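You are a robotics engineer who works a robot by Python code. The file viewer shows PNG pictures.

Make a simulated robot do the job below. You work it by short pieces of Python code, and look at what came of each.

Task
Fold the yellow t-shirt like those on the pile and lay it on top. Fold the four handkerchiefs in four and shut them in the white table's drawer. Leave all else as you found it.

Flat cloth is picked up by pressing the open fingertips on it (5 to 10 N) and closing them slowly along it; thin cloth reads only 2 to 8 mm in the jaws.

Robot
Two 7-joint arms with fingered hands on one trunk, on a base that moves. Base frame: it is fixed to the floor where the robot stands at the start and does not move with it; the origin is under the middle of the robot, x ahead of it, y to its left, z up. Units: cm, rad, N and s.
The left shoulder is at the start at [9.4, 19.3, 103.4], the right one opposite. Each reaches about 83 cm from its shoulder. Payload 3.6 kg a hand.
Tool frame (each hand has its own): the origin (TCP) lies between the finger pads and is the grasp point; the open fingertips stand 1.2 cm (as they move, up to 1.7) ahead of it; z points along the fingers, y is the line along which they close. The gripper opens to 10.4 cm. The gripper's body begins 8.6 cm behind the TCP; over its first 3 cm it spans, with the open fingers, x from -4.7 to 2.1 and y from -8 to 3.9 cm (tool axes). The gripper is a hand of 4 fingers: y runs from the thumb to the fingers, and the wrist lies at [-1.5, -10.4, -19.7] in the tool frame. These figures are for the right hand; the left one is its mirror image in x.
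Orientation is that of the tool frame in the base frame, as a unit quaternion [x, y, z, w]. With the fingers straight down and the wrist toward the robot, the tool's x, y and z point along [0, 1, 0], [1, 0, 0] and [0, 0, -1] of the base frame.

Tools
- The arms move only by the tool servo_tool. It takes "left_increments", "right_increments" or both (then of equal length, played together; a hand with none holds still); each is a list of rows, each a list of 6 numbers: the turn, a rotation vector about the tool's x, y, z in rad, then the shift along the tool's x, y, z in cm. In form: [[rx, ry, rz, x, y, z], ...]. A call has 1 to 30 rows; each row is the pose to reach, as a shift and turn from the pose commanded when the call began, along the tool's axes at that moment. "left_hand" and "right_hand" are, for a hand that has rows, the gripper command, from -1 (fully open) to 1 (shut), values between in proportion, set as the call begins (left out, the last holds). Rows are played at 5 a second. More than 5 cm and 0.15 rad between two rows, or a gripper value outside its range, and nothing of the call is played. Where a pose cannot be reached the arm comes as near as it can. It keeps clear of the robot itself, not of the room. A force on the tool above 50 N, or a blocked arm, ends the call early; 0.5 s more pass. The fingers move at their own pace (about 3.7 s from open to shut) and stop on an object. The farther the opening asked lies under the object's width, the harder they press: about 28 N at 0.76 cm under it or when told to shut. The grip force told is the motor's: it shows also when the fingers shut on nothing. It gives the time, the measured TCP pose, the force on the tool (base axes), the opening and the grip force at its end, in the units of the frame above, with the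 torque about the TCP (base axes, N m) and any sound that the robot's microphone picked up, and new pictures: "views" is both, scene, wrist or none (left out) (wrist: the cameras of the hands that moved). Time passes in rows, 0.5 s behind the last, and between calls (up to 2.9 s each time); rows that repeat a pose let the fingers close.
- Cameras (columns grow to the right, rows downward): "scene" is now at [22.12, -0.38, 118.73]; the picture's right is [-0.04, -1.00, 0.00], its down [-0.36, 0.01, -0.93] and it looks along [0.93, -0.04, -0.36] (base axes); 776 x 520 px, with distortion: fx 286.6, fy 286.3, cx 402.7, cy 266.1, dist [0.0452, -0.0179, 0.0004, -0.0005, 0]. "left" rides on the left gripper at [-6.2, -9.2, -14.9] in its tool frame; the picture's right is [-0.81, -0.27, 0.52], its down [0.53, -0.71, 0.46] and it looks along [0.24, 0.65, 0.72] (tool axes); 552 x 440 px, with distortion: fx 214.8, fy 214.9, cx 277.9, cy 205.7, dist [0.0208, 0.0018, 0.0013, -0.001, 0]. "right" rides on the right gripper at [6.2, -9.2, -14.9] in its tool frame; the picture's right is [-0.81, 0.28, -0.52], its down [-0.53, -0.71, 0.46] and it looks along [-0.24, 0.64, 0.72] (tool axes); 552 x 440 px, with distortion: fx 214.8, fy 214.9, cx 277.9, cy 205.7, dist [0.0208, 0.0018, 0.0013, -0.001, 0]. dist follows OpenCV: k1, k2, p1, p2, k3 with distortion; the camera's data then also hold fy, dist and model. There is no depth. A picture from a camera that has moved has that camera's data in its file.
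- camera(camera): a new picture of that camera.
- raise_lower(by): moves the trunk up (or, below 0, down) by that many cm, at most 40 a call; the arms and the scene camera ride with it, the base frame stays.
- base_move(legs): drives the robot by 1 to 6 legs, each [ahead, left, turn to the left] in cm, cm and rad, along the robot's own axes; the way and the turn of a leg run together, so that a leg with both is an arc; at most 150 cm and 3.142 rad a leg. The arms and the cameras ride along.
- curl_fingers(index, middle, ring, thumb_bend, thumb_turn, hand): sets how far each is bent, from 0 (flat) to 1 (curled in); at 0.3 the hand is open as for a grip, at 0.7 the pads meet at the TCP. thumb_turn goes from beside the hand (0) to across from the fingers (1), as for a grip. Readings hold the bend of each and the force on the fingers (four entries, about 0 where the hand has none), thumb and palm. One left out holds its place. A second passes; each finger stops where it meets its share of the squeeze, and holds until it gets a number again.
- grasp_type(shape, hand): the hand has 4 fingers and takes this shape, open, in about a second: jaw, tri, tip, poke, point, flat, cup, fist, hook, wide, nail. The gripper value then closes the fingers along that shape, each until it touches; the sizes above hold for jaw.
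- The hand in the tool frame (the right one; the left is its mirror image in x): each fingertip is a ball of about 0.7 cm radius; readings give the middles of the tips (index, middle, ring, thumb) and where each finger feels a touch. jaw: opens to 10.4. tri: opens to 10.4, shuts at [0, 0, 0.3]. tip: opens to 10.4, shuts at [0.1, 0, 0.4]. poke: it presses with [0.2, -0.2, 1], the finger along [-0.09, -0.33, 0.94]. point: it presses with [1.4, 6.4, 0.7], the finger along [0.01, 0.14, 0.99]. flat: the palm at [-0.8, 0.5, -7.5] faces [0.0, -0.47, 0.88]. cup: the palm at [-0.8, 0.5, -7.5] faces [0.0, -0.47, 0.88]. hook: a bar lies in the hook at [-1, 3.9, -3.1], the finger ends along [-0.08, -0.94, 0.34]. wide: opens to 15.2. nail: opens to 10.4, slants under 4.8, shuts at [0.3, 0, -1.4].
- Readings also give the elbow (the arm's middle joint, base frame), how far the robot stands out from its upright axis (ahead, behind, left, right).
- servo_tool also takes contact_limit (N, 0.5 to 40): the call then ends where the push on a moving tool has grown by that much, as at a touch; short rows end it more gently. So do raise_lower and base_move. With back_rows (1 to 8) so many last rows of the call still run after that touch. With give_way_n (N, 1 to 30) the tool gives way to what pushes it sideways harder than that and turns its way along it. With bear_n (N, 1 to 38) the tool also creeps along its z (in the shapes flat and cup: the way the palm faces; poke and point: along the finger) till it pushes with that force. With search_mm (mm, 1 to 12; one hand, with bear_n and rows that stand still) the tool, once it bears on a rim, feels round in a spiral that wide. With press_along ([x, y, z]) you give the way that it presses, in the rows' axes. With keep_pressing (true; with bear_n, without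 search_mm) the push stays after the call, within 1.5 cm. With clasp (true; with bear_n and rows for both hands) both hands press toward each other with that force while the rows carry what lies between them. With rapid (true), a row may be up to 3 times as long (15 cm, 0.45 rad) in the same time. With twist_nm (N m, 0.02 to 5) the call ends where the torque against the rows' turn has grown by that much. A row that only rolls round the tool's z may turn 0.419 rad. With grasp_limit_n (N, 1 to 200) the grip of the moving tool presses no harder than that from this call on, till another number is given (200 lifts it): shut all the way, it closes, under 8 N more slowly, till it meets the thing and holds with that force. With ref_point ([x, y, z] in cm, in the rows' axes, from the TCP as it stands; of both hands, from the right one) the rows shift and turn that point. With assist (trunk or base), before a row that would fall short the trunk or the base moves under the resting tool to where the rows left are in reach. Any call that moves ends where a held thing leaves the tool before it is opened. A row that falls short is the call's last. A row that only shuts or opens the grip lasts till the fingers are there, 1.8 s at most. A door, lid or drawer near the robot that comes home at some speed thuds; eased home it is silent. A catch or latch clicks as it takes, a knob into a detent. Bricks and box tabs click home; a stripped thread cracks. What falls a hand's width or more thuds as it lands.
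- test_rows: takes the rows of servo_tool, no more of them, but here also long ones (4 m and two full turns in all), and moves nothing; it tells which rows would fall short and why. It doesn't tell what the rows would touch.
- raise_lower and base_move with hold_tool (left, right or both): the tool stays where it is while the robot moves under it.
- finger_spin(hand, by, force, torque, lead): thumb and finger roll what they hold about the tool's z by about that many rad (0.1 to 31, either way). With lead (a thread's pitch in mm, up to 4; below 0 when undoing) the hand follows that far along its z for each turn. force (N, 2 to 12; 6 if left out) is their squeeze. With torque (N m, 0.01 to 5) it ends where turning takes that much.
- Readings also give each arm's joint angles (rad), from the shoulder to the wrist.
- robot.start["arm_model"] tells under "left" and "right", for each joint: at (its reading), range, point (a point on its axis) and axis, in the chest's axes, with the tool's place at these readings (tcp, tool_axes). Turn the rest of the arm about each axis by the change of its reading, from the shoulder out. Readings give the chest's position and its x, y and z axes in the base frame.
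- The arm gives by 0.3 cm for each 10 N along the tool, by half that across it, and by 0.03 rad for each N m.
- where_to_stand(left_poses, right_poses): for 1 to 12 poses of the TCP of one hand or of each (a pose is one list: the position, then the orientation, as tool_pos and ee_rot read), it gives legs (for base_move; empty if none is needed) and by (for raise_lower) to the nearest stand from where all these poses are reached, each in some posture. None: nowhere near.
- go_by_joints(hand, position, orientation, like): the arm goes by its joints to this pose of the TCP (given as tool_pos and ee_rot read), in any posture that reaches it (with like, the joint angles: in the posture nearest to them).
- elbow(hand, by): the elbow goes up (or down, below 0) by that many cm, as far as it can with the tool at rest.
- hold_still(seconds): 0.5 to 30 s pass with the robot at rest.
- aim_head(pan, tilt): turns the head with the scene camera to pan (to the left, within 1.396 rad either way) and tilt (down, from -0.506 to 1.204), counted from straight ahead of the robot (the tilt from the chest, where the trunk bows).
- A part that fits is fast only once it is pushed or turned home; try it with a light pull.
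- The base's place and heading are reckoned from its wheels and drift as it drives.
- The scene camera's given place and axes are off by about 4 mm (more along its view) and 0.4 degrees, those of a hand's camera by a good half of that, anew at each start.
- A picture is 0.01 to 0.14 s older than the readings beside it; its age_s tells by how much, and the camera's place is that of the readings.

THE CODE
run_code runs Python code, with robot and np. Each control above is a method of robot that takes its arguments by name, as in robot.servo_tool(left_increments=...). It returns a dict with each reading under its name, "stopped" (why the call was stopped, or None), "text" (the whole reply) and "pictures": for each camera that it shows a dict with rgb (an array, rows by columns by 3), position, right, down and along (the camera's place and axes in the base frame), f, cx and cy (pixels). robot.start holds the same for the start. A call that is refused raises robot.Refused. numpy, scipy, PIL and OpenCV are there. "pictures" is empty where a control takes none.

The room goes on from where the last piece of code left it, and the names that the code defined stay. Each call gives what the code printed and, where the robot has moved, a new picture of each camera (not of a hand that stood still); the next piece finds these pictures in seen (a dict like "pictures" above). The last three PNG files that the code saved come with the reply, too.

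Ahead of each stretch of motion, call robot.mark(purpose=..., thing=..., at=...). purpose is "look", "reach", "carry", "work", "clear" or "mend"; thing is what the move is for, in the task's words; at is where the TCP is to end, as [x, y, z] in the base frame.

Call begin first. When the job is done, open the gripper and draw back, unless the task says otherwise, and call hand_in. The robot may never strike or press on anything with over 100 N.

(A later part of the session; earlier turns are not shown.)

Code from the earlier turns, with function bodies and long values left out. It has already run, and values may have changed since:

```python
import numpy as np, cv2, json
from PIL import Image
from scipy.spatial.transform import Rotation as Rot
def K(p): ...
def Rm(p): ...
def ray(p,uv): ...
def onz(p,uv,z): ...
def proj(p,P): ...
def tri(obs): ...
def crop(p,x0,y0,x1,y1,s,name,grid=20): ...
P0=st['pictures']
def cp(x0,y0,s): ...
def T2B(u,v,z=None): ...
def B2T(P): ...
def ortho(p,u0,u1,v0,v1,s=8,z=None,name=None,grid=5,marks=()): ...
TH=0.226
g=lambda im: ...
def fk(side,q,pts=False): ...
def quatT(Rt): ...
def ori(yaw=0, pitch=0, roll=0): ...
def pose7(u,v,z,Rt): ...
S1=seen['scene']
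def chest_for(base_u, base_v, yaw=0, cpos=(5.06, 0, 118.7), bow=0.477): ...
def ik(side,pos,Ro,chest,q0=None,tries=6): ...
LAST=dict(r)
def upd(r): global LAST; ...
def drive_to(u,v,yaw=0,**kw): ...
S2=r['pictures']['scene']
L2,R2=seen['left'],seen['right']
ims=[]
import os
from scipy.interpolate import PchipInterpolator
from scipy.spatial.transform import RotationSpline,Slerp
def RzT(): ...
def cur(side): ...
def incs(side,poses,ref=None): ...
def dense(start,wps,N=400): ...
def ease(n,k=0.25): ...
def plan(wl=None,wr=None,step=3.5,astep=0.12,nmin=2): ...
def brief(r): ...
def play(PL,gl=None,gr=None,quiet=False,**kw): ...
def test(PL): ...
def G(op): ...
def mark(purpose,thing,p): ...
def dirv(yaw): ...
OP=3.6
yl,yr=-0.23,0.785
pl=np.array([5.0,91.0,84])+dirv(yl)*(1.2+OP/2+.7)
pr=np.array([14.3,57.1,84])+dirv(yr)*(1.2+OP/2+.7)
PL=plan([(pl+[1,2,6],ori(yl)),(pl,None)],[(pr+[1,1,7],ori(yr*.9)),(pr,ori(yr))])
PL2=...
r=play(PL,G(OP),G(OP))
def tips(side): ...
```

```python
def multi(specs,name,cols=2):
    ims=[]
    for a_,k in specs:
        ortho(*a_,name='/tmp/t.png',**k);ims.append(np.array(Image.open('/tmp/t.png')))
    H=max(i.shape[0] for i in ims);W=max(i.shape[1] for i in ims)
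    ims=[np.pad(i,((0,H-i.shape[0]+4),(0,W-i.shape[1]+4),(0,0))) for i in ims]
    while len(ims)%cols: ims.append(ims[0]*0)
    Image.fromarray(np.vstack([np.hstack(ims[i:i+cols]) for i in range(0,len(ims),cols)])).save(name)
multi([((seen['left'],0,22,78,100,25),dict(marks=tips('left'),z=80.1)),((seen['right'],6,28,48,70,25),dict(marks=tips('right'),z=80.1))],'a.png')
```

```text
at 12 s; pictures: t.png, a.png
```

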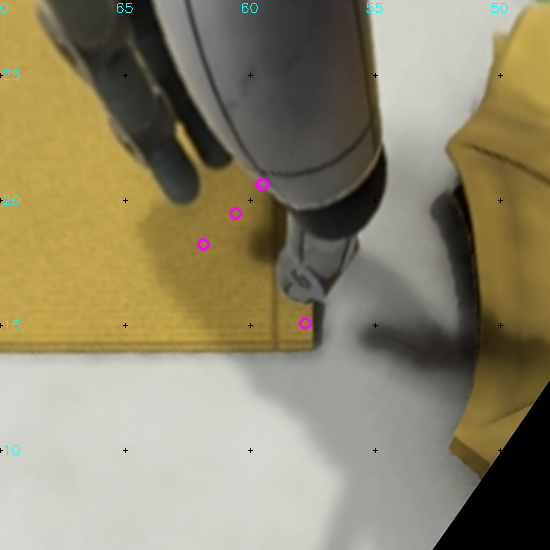

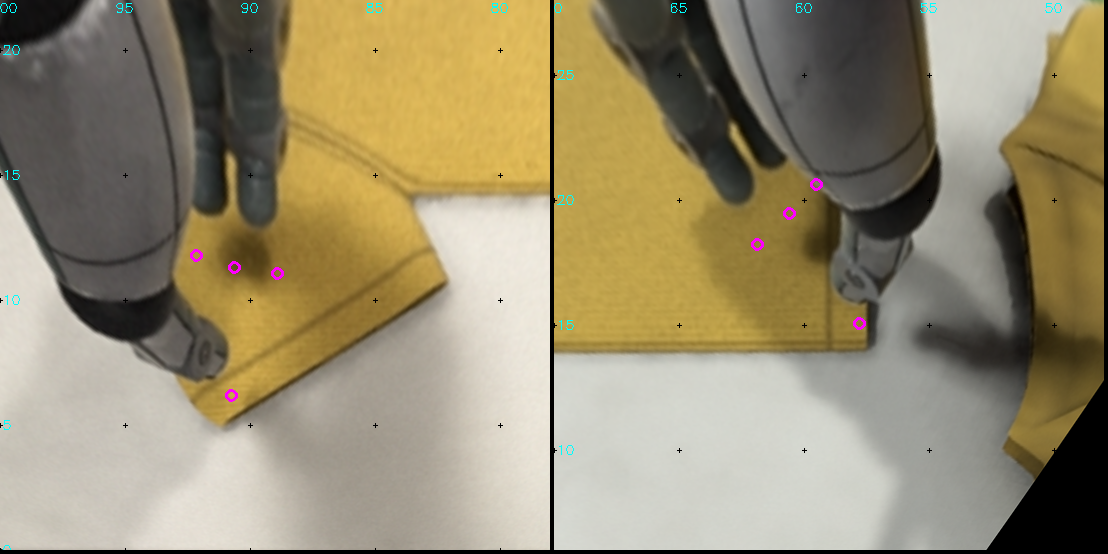

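```python
def orthoim(p,u0,u1,v0,v1,s=8,z=None,grid=5,marks=(),gam=1.0):
    o=ortho(p,u0,u1,v0,v1,s,z).copy()
    if gam!=1:o=(255*(o/255.)**gam).astype(np.uint8)
    for u in range(int(np.ceil(u0/grid))*grid,int(u1)+1,grid):
        Y=int((u1-u)*s);cv2.putText(o,str(u),(2,Y+4),0,.45,(0,255,255),1)
        for v in range(int(np.ceil(v0/grid))*grid,int(v1)+1,grid):
            cv2.drawMarker(o,(int((v1-v)*s),Y),(0,0,0),cv2.MARKER_CROSS,5,1)
    for v in range(int(np.ceil(v0/grid))*grid,int(v1)+1,grid):
        cv2.putText(o,str(v),(int((v1-v)*s)-10,12),0,.45,(0,255,255),1)
    for m in marks: cv2.circle(o,(int((v1-m[1])*s),int((u1-m[0])*s)),5,(255,0,255),2)
    return o
def tile(ims,name='a.png',cols=2):
    H=max(i.shape[0] for i in ims);W=max(i.shape[1] for i in ims)
    ims=[np.pad(i,((0,H-i.shape[0]+4),(0,W-i.shape[1]+4),(0,0))) for i in ims]
    while len(ims)%cols: ims.append(ims[0]*0)
    Image.fromarray(np.vstack([np.hstack(ims[i:i+cols]) for i in range(0,len(ims),cols)])).save(name)
def zoom(p,PT,half=50,s=5,gam=0.8):
    uv=proj(p,T2B(PT[0],PT[1],PT[2]))[0];H,W=p['rgb'].shape[:2]
    x0=int(np.clip(uv[0]-half,0,W-2*half));y0=int(np.clip(uv[1]-half,0,H-2*half))
    o=cv2.resize(p['rgb'][y0:y0+2*half,x0:x0+2*half],None,fx=s,fy=s,interpolation=cv2.INTER_CUBIC)
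    return (255*(o/255.)**gam).astype(np.uint8)
def cam(n): return robot.camera(camera=n)['pictures'][n]
mark("reach","yellow t-shirt",(pr[0],pr[1],81.2))
a_=cur('left')[0].copy();b_=cur('right')[0]+[0,.45,0];a_[2]=b_[2]=81.8
r=play(plan([(a_,ori(yl))],[(b_,ori(yr))],step=1.0),quiet=True)
brief(r)
Z6=[0.]*6
r=upd(robot.servo_tool(left_increments=[Z6]*5,right_increments=[Z6]*5,bear_n=7));brief(r);print(r['text'])
```

```text
t 13.4 stopped: None 
  l [ 8.64 90.13 81.86] yaw -0.23 z [ 0. -0. -1.] F [-0.1, -0.1, 0.0] open 3.57 grip 0.1 ff [0.0, 0.0, 0.0, 0.0, 0.0, 0.0] elb [-18. 117.  98.]
  r [16.95 60.05 81.77] yaw 0.79 z [ 0.  0. -1.] F [0.0, 0.0, 0.3] open 3.63 grip 0.1 ff [0.1, 0.0, 0.0, 0.0, 0.1, 0.0] elb [-15.  42.  92.]
  > left joints allow a turn about the tool's z of: [4.189, -0.873]
  > right joints allow a turn about the tool's z of: [2.443, -3.142]
t 14.7 stopped: None 
  l [ 8.69 90.1  81.25] yaw -0.23 z [ 0.01 -0.   -1.  ] F [0.0, -0.1, 7.1] open 3.66 grip 0.0 ff [0.0, 0.0, 0.0, 0.1, 0.0, 0.0] elb [-18. 117.  98.]
  r [16.95 60.08 81.27] yaw 0.79 z [ 0.01  0.   -1.  ] F [0.2, -0.3, 8.4] open 3.66 grip 0.0 ff [0.1, 0.1, 0.0, 0.1, 0.0, 0.0] elb [-15.  42.  92.]
  > left joints allow a turn about the tool's z of: [4.189, -1.745]
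  > right joints allow a turn about the tool's z of: [2.443, -2.967]
time: 14.7
left_tool_pos: [81.58, 81.61, 81.25]
left_ee_rot: [0.708, 0.706, 0.003, 0.003]
left_wrist_force: [0.0, -0.1, 7.1]
left_mean force: [0.02, 0.07, 3.77]
left_torque: [0.03, -0.09, 0.04]
left_opening: 3.66
left_gripper_force: 0.0
left_shape: jaw
left_bend: [0.57, 0.57, 0.56, 0.55, 1.0]
left_finger forces: [0.0, 0.0, 0.0, 0.1, 0.0, 0.0]
left_fingertips: [[-0.56, 2.44, 0.32], [1.11, 2.44, 0.42], [2.68, 2.57, -0.01], [0.06, -2.58, 0.35]]
left_joint angles: [0.693, 0.887, -0.703, 2.321, 0.353, -1.285, 0.803]
left_elbow: [49.1, 101.8, 97.6]
right_tool_pos: [96.36, 54.2, 81.27]
right_ee_rot: [0.276, 0.961, 0.002, 0.002]
right_wrist_force: [0.2, -0.3, 8.4]
right_mean force: [0.19, -0.15, 4.29]
right_torque: [-0.07, 0.02, 0.0]
right_opening: 3.66
right_gripper_force: 0.0
right_shape: jaw
right_bend: [0.57, 0.57, 0.56, 0.56, 1.0]
right_finger forces: [0.1, 0.1, 0.0, 0.1, 0.0, 0.0]
right_fingertips: [[0.71, 2.51, 0.36], [-1.07, 2.47, 0.28], [-2.67, 2.54, -0.02], [0.04, -2.62, 0.26]]
right_joint angles: [0.759, 0.489, -0.293, 1.89, 0.803, -1.36, -0.33]
right_elbow: [69.4, 29.0, 91.7]
left joints allow a turn about the tool's z of: [4.189, -1.745]
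right joints allow a turn about the tool's z of: [2.443, -2.967]
trunk travel left (down, up): [-41.1, 12.5]
robot x, y, heading: [45.24, 57.53, 0.218]
stands out: [56.0, 26.0, 50.0, 40.0]
chest position: [50.06, 58.67, 118.72]
chest axes: [[0.8671, 0.1948, -0.4585], [-0.2192, 0.9757, 0.0], [0.4474, 0.1005, 0.8887]]
head pan, tilt: [0.0, 0.951]
at 15 s; pictures: scene, right, left
```

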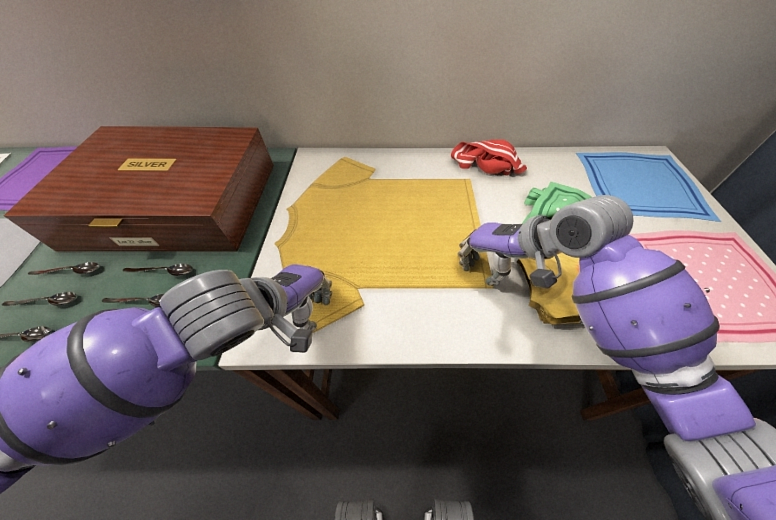

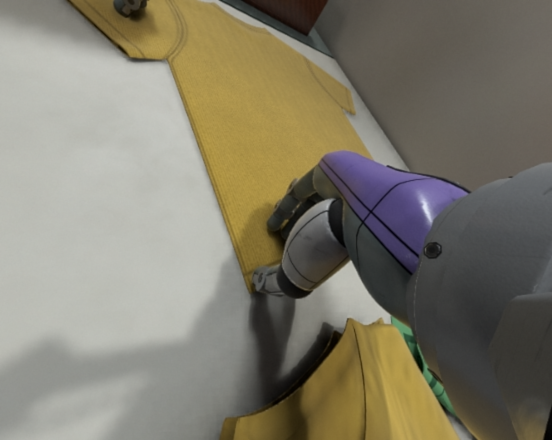

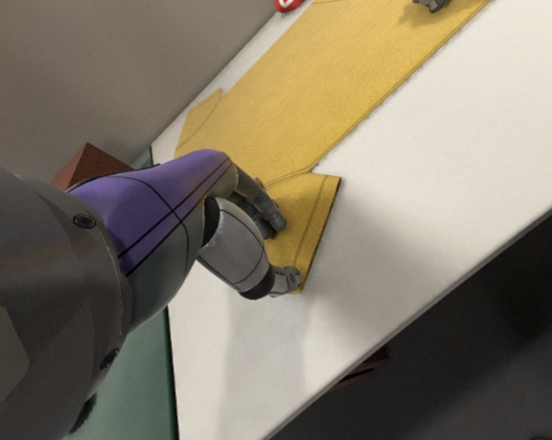

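```python
mark("work","yellow t-shirt",(18,61,81.2))
rows=[[0,0,0,0,min(1.4,.22*(i+1)),0] for i in range(9)]
r=upd(robot.servo_tool(left_increments=rows,right_increments=rows,left_hand=1,right_hand=1,bear_n=7));brief(r)
print(r['left_fingertips'],r['right_fingertips'])
tile([zoom(cam('left'),cur('left')[0],45,6),zoom(cam('right'),cur('right')[0],45,6)])
```

```text
t 17.2 stopped: None 
  l [ 9.98 89.79 81.31] yaw -0.23 z [ 0.  0. -1.] F [-0.9, 0.0, 5.1] open 0.0 grip 28.1 ff [0.0, 0.1, 0.0, 0.1, 0.1, 0.0] elb [-17. 116.  97.]
  r [17.86 61.1  81.29] yaw 0.79 z [ 0.  0. -1.] F [-1.3, 0.4, 4.4] open 0.0 grip 28.5 ff [0.1, 0.0, 0.0, 0.0, 0.0, 0.0] elb [-14.  42.  92.]
  > left joints allow a turn about the tool's z of: [4.014, -1.745]
  > right joints allow a turn about the tool's z of: [2.443, -2.967]
[[-0.56, 0.3, 0.37], [1.02, 0.43, 0.5], [2.75, -0.14, 0.09], [0.16, -0.66, 0.36]] [[0.69, 0.03, 0.27], [-1.23, 0.26, 0.3], [-2.68, 0.03, 0.06], [-0.17, -0.6, 0.29]]
at 18 s; pictures: scene, right, left, a.png
```

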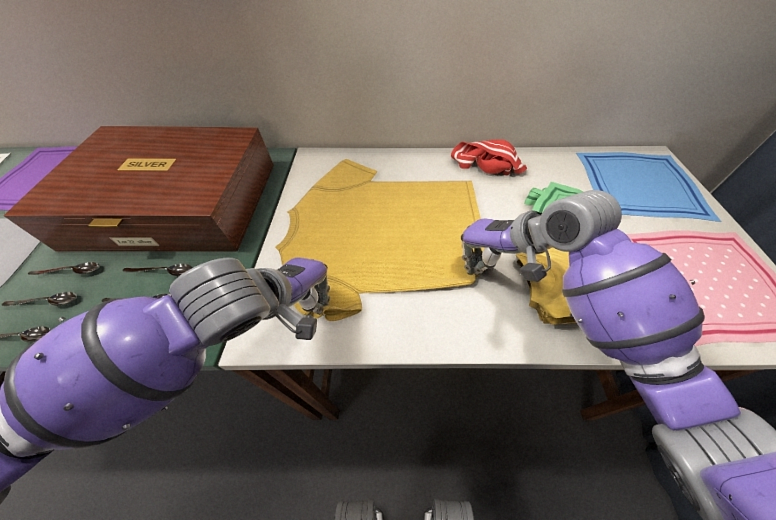

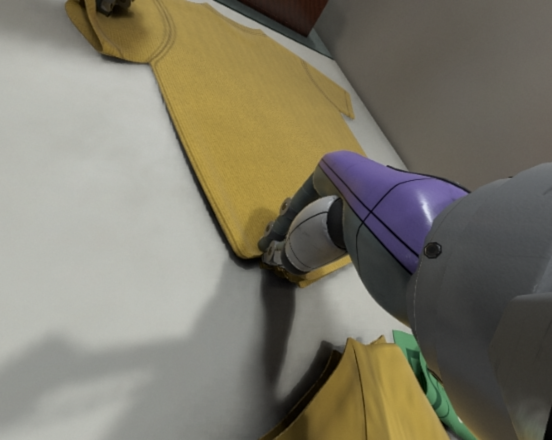

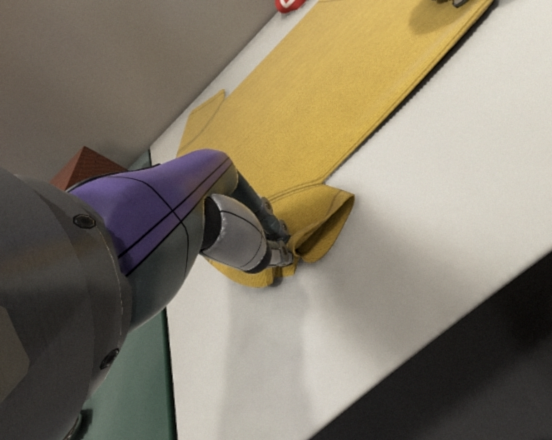

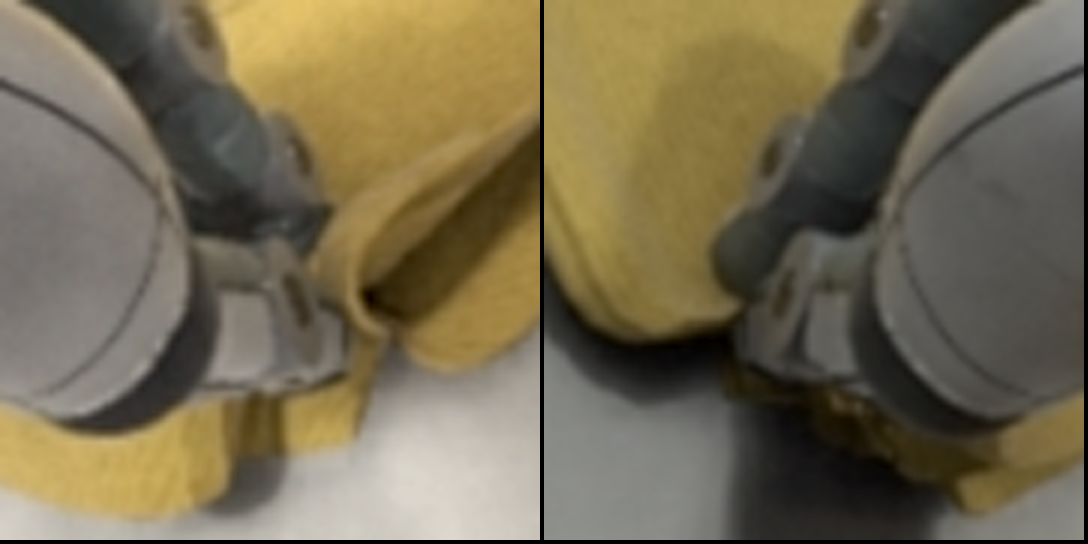

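```python
tile([orthoim(seen['scene'],0,62,50,108,12),orthoim(seen['right'],0,62,50,108,12)])
```

```text
at 18 s; pictures: a.png
```

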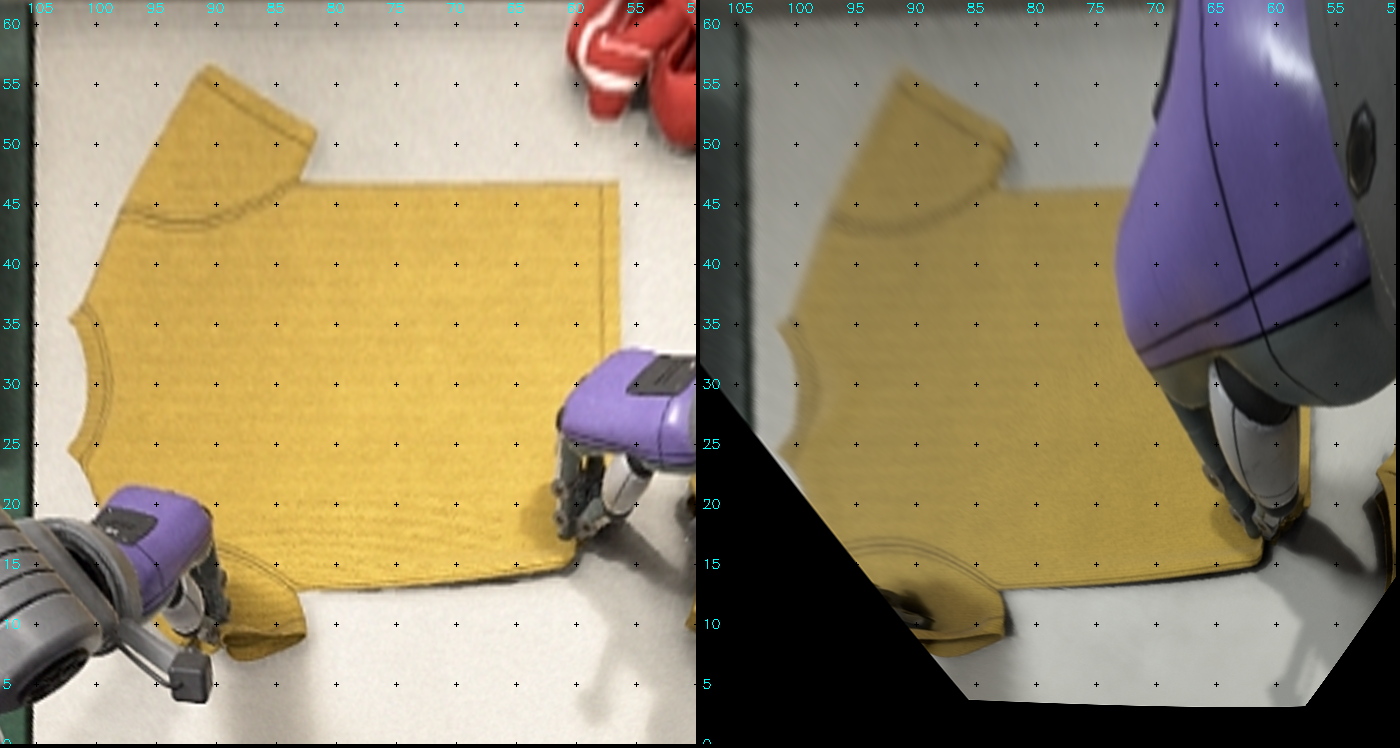

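```python
mark("work","yellow t-shirt",(21,61,85))
r=play(plan([((11,89.8,84.5),None),((15,89.8,89),None),((21,89.8,91.5),ori(yl*.5,-.1))],[((18.2,61.1,83),None),((19.3,61.1,84.5),None),((21,61.1,85.2),ori(yr*.85,-.1))],step=1.8))
tile([zoom(cam('left'),cur('left')[0],80,4),zoom(cam('right'),cur('right')[0],80,4)])
```

```text
t 20.7 stopped: None 
  l [21.09 89.76 91.13] yaw -0.12 z [-0.11 -0.   -0.99] F [-0.1, 0.2, -0.2] open 0.0 grip 28.1 ff [0.0, 0.0, 0.0, 0.0, 0.0, 0.1] elb [ -6. 111. 100.]
  r [21.07 61.05 84.96] yaw 0.67 z [-0.1   0.   -0.99] F [0.0, 0.1, 0.0] open 0.0 grip 27.9 ff [0.0, 0.1, 0.0, 0.0, 0.0, 0.0] elb [-9. 44. 94.]
  > left joints allow a turn about the tool's z of: [3.316, -2.443]
  > right joints allow a turn about the tool's z of: [2.094, -1.92]
at 21 s; pictures: scene, right, left, a.png
```

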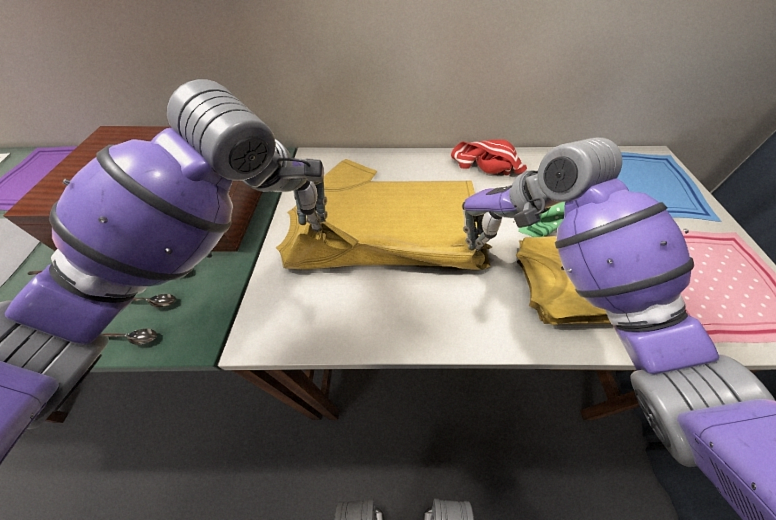

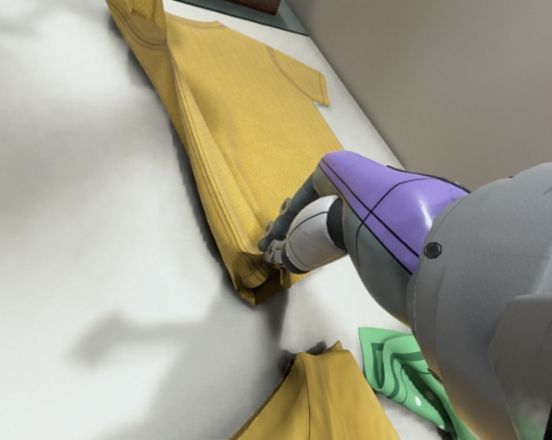

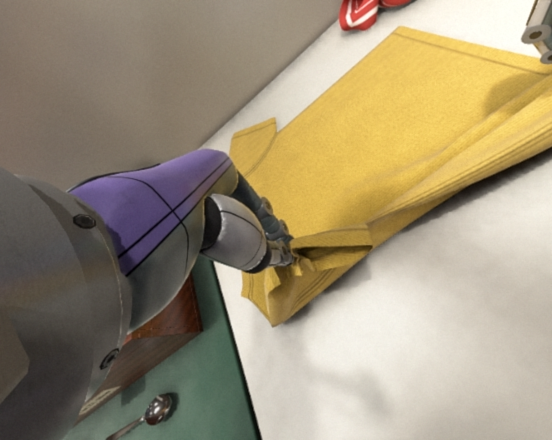

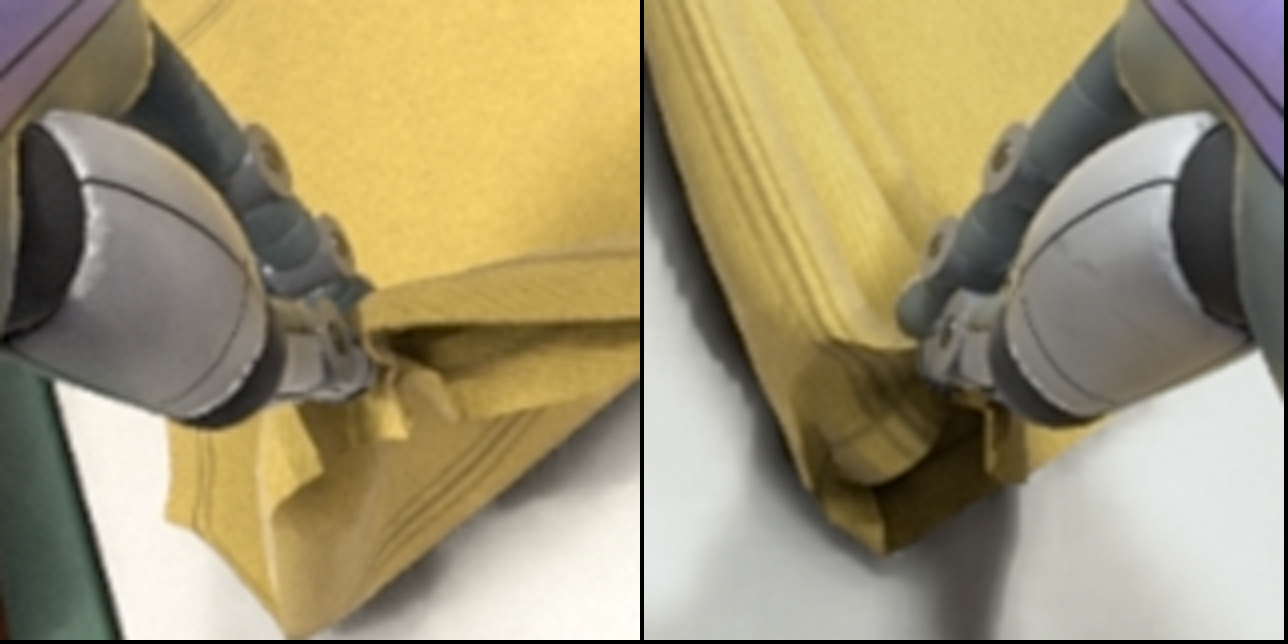

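```python
tile([orthoim(seen['scene'],8,58,50,108,12,z=80.5),zoom(seen['scene'],(20,60,82),60,6),orthoim(seen['right'],8,58,50,108,12,z=80.5),zoom(seen['scene'],(20,92,84),60,6)])
```

```text
at 21 s; pictures: a.png
```

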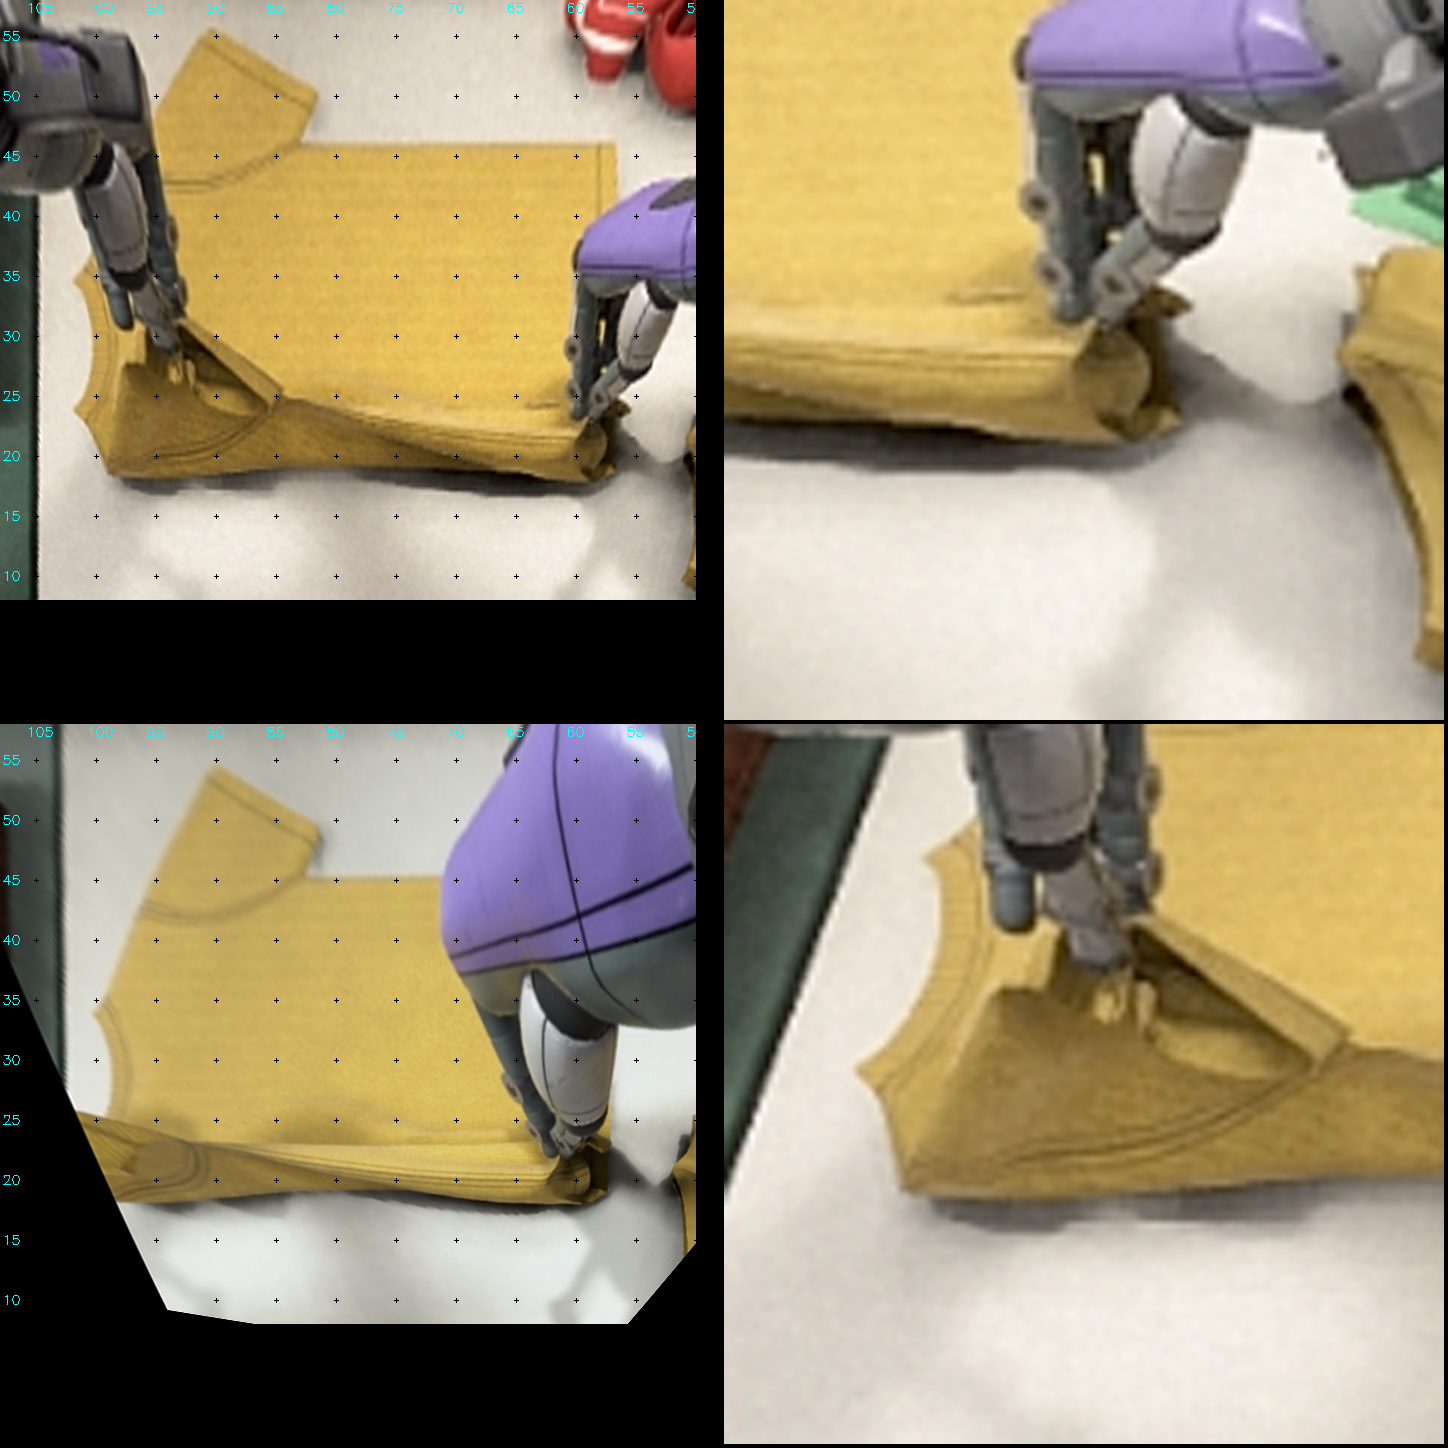

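```python
mark("work","yellow t-shirt",(28.5,59.5,83))
r=play(plan([((27,89.8,89.5),ori(0,-.2)),((31.5,89.8,86),None),((33.5,89.8,83.3),ori(0,-.35))],[((24.5,60.3,85),ori(.55,-.2)),((27,59.7,84),None),((28.5,59.3,83),ori(.45,-.35))],step=1.8))
tile([orthoim(cam('scene'),12,58,50,108,12,z=80.5),orthoim(cam('right'),12,58,50,108,12,z=80.5),zoom(cam('left'),cur('left')[0],80,4),zoom(cam('right'),cur('right')[0],80,4)])
```

```text
t 23.7 stopped: None 
  l [33.5  89.79 83.33] yaw 0.00 z [-0.34 -0.   -0.94] F [-0.1, -0.7, 0.1] open 0.0 grip 28.4 ff [0.1, 0.0, 0.1, 0.0, 0.1, 0.0] elb [  3. 100. 104.]
  r [28.52 59.25 82.97] yaw 0.47 z [-0.34 -0.   -0.94] F [-0.3, 0.8, 0.4] open 0.0 grip 28.3 ff [0.1, 0.1, 0.0, 0.0, 0.1, 0.1] elb [ -1.  48. 100.]
  > left joints allow a turn about the tool's z of: [0.524, -0.698]
  > right joints allow a turn about the tool's z of: [1.745, -0.698]
at 24 s; pictures: scene, right, left, a.png
```

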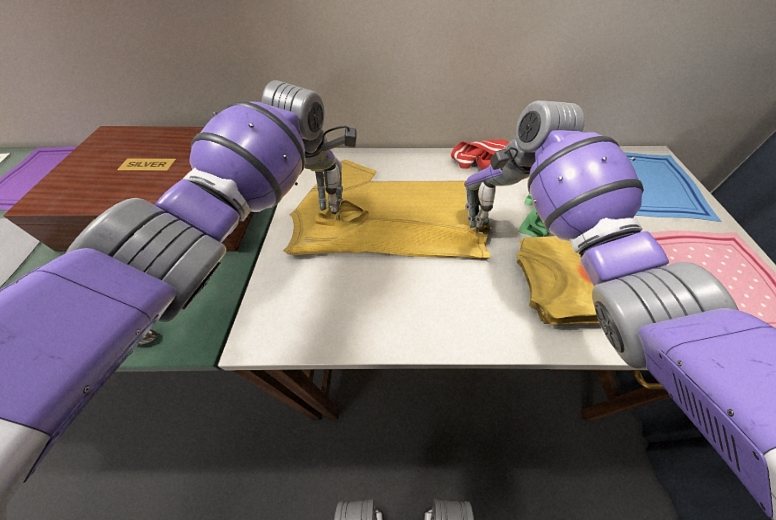

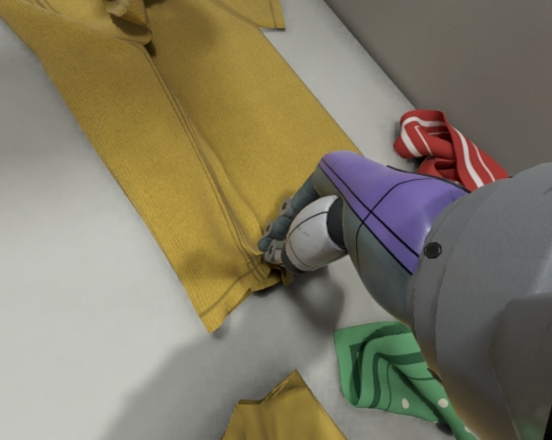

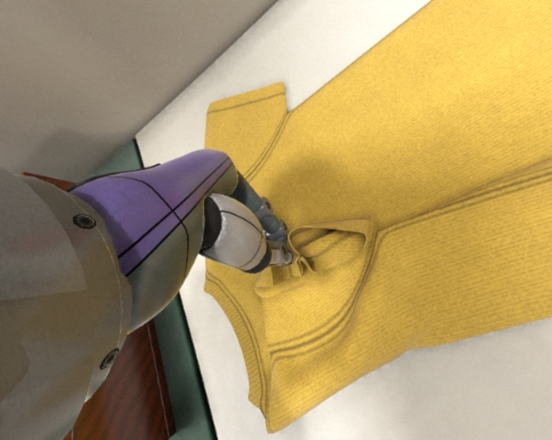

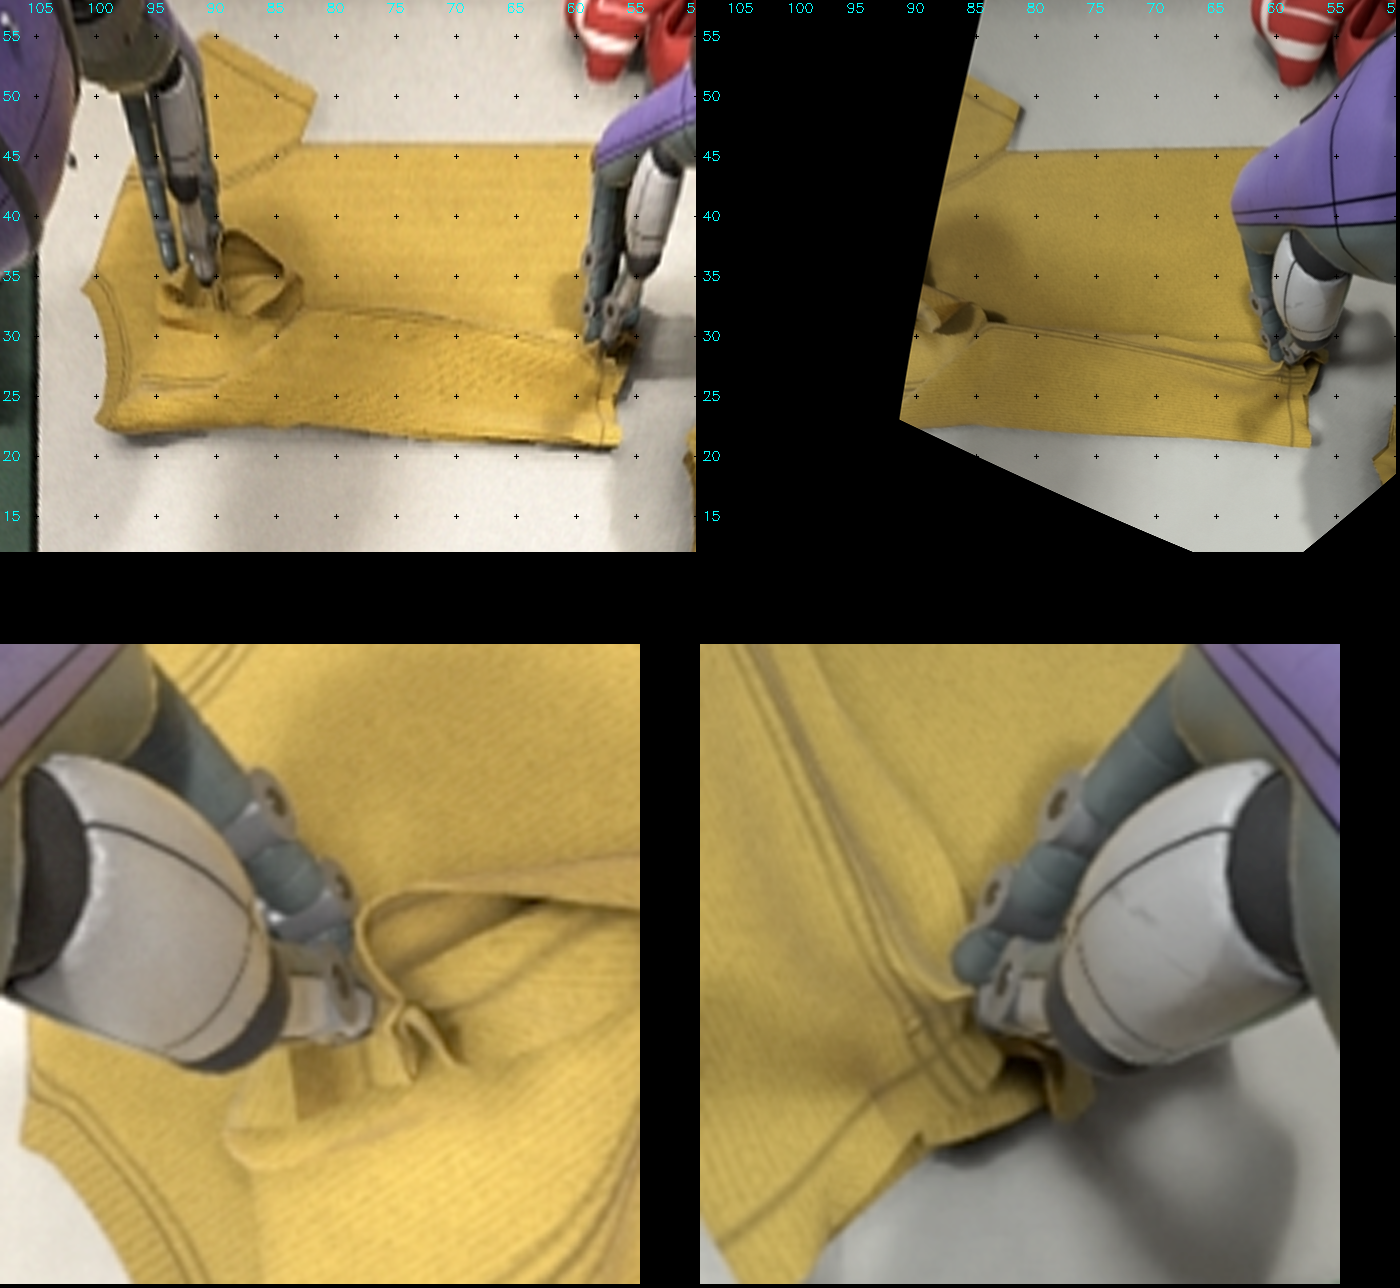

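```python
mark("clear","yellow t-shirt",(32,59.5,84))
r=play(plan([((36.5,89.8,83.3),None)],[((31,59.8,83.2),None)],step=.5,nmin=7),G(3.6),G(3.6))
tile([orthoim(cam('scene'),12,58,50,108,12,z=80.5),orthoim(cam('right'),12,58,50,108,12,z=80.5),zoom(cam('left'),cur('left')[0],80,4),zoom(cam('right'),cur('right')[0],80,4)])
```

```text
t 26.2 stopped: None 
  l [36.49 89.79 83.3 ] yaw -0.00 z [-0.35 -0.   -0.94] F [-0.2, 0.0, -0.1] open 3.63 grip 0.0 ff [0.0, 0.0, 0.0, 0.0, 0.1, 0.1] elb [  5.  94. 109.]
  r [30.95 59.76 83.22] yaw 0.47 z [-0.34 -0.   -0.94] F [-0.1, -0.1, 0.3] open 3.72 grip 0.0 ff [0.0, 0.0, 0.0, 0.0, 0.0, 0.0] elb [  1.  50. 102.]
  > left joints allow a turn about the tool's z of: [0.175, -0.349]
  > right joints allow a turn about the tool's z of: [1.396, -0.349]
at 26 s; pictures: scene, right, left, a.png
```

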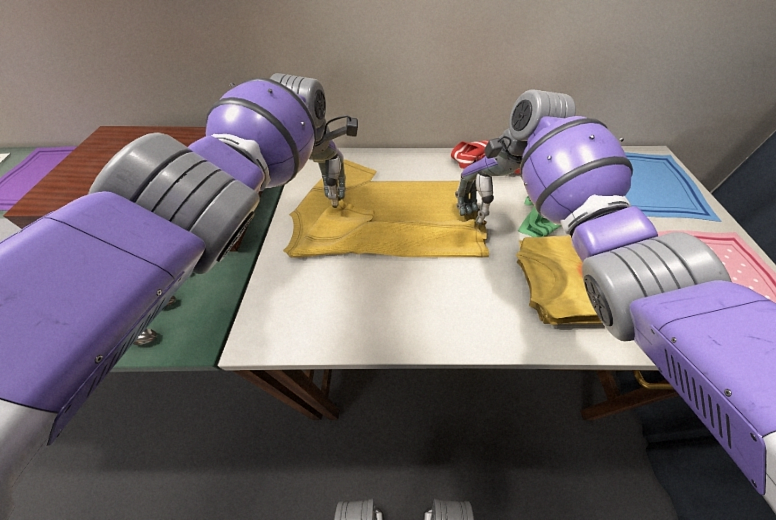

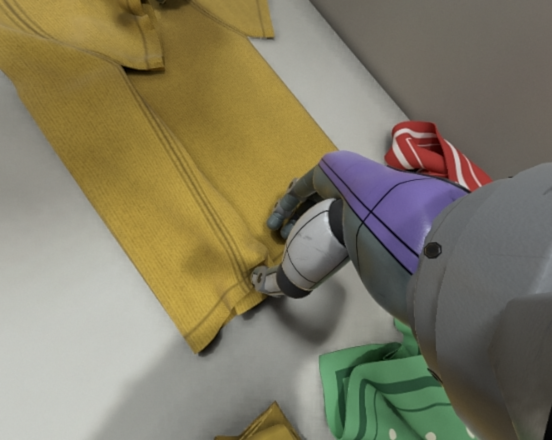

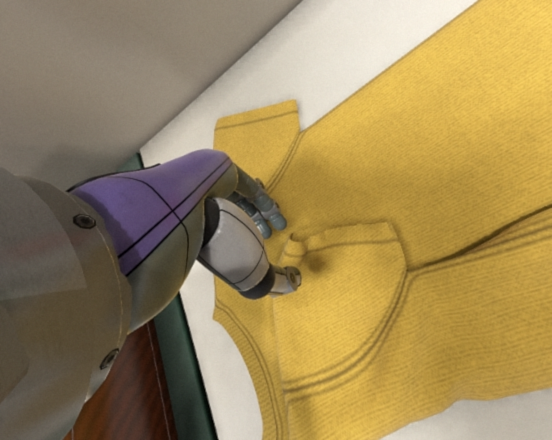

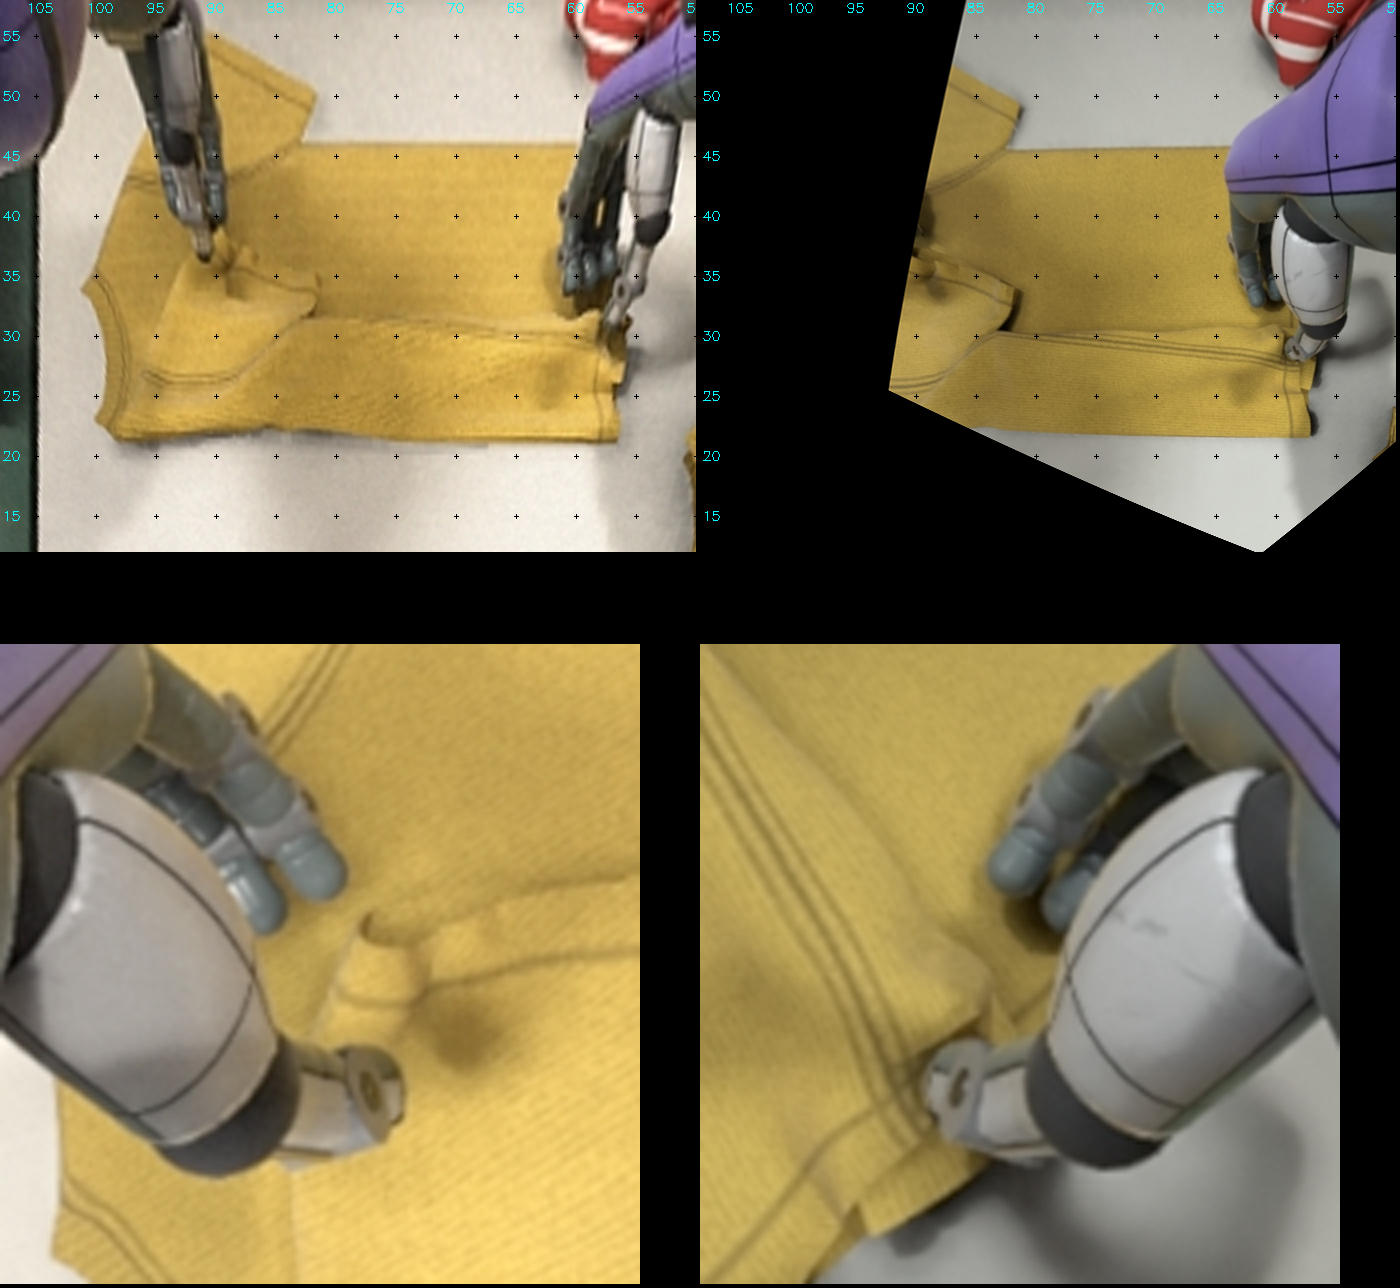

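```python
yl,yr=-0.5,0.0
mark("reach","yellow t-shirt",(44,59.3,88))
r=play(plan([((36.5,89.8,85.5),None),((35.8,90,88),ori(yl))],[((31,59.8,85.5),None),((28,60,88.5),ori(yr))],step=2.5),quiet=True)
r=upd(robot.base_move(legs=[[16,0,0]]));brief(r);print(r['robot x, y, heading'])
tile([orthoim(cam('left'),25,65,70,108,14,z=80.2),orthoim(cam('right'),25,65,48,86,14,z=80.2),orthoim(cam('scene'),15,65,50,108,10,z=80.2)])
```

```text
t 29.9 stopped: None 
  l [51.47 89.8  87.92] yaw -0.51 z [ 0.  0. -1.] F [0.0, 0.0, -0.3] open 3.63 grip 0.2 ff [0.0, 0.0, 0.1, 0.0, 0.1, 0.0] elb [ 16. 105. 103.]
  r [43.65 59.82 88.49] yaw -0.01 z [-0.    0.01 -1.  ] F [0.0, 0.0, 0.0] open 3.72 grip 0.0 ff [0.0, 0.0, 0.1, 0.0, 0.0, 0.0] elb [10. 47. 95.]
[60.57, 60.97, 0.213]
at 30 s; pictures: scene, right, left, a.png
```

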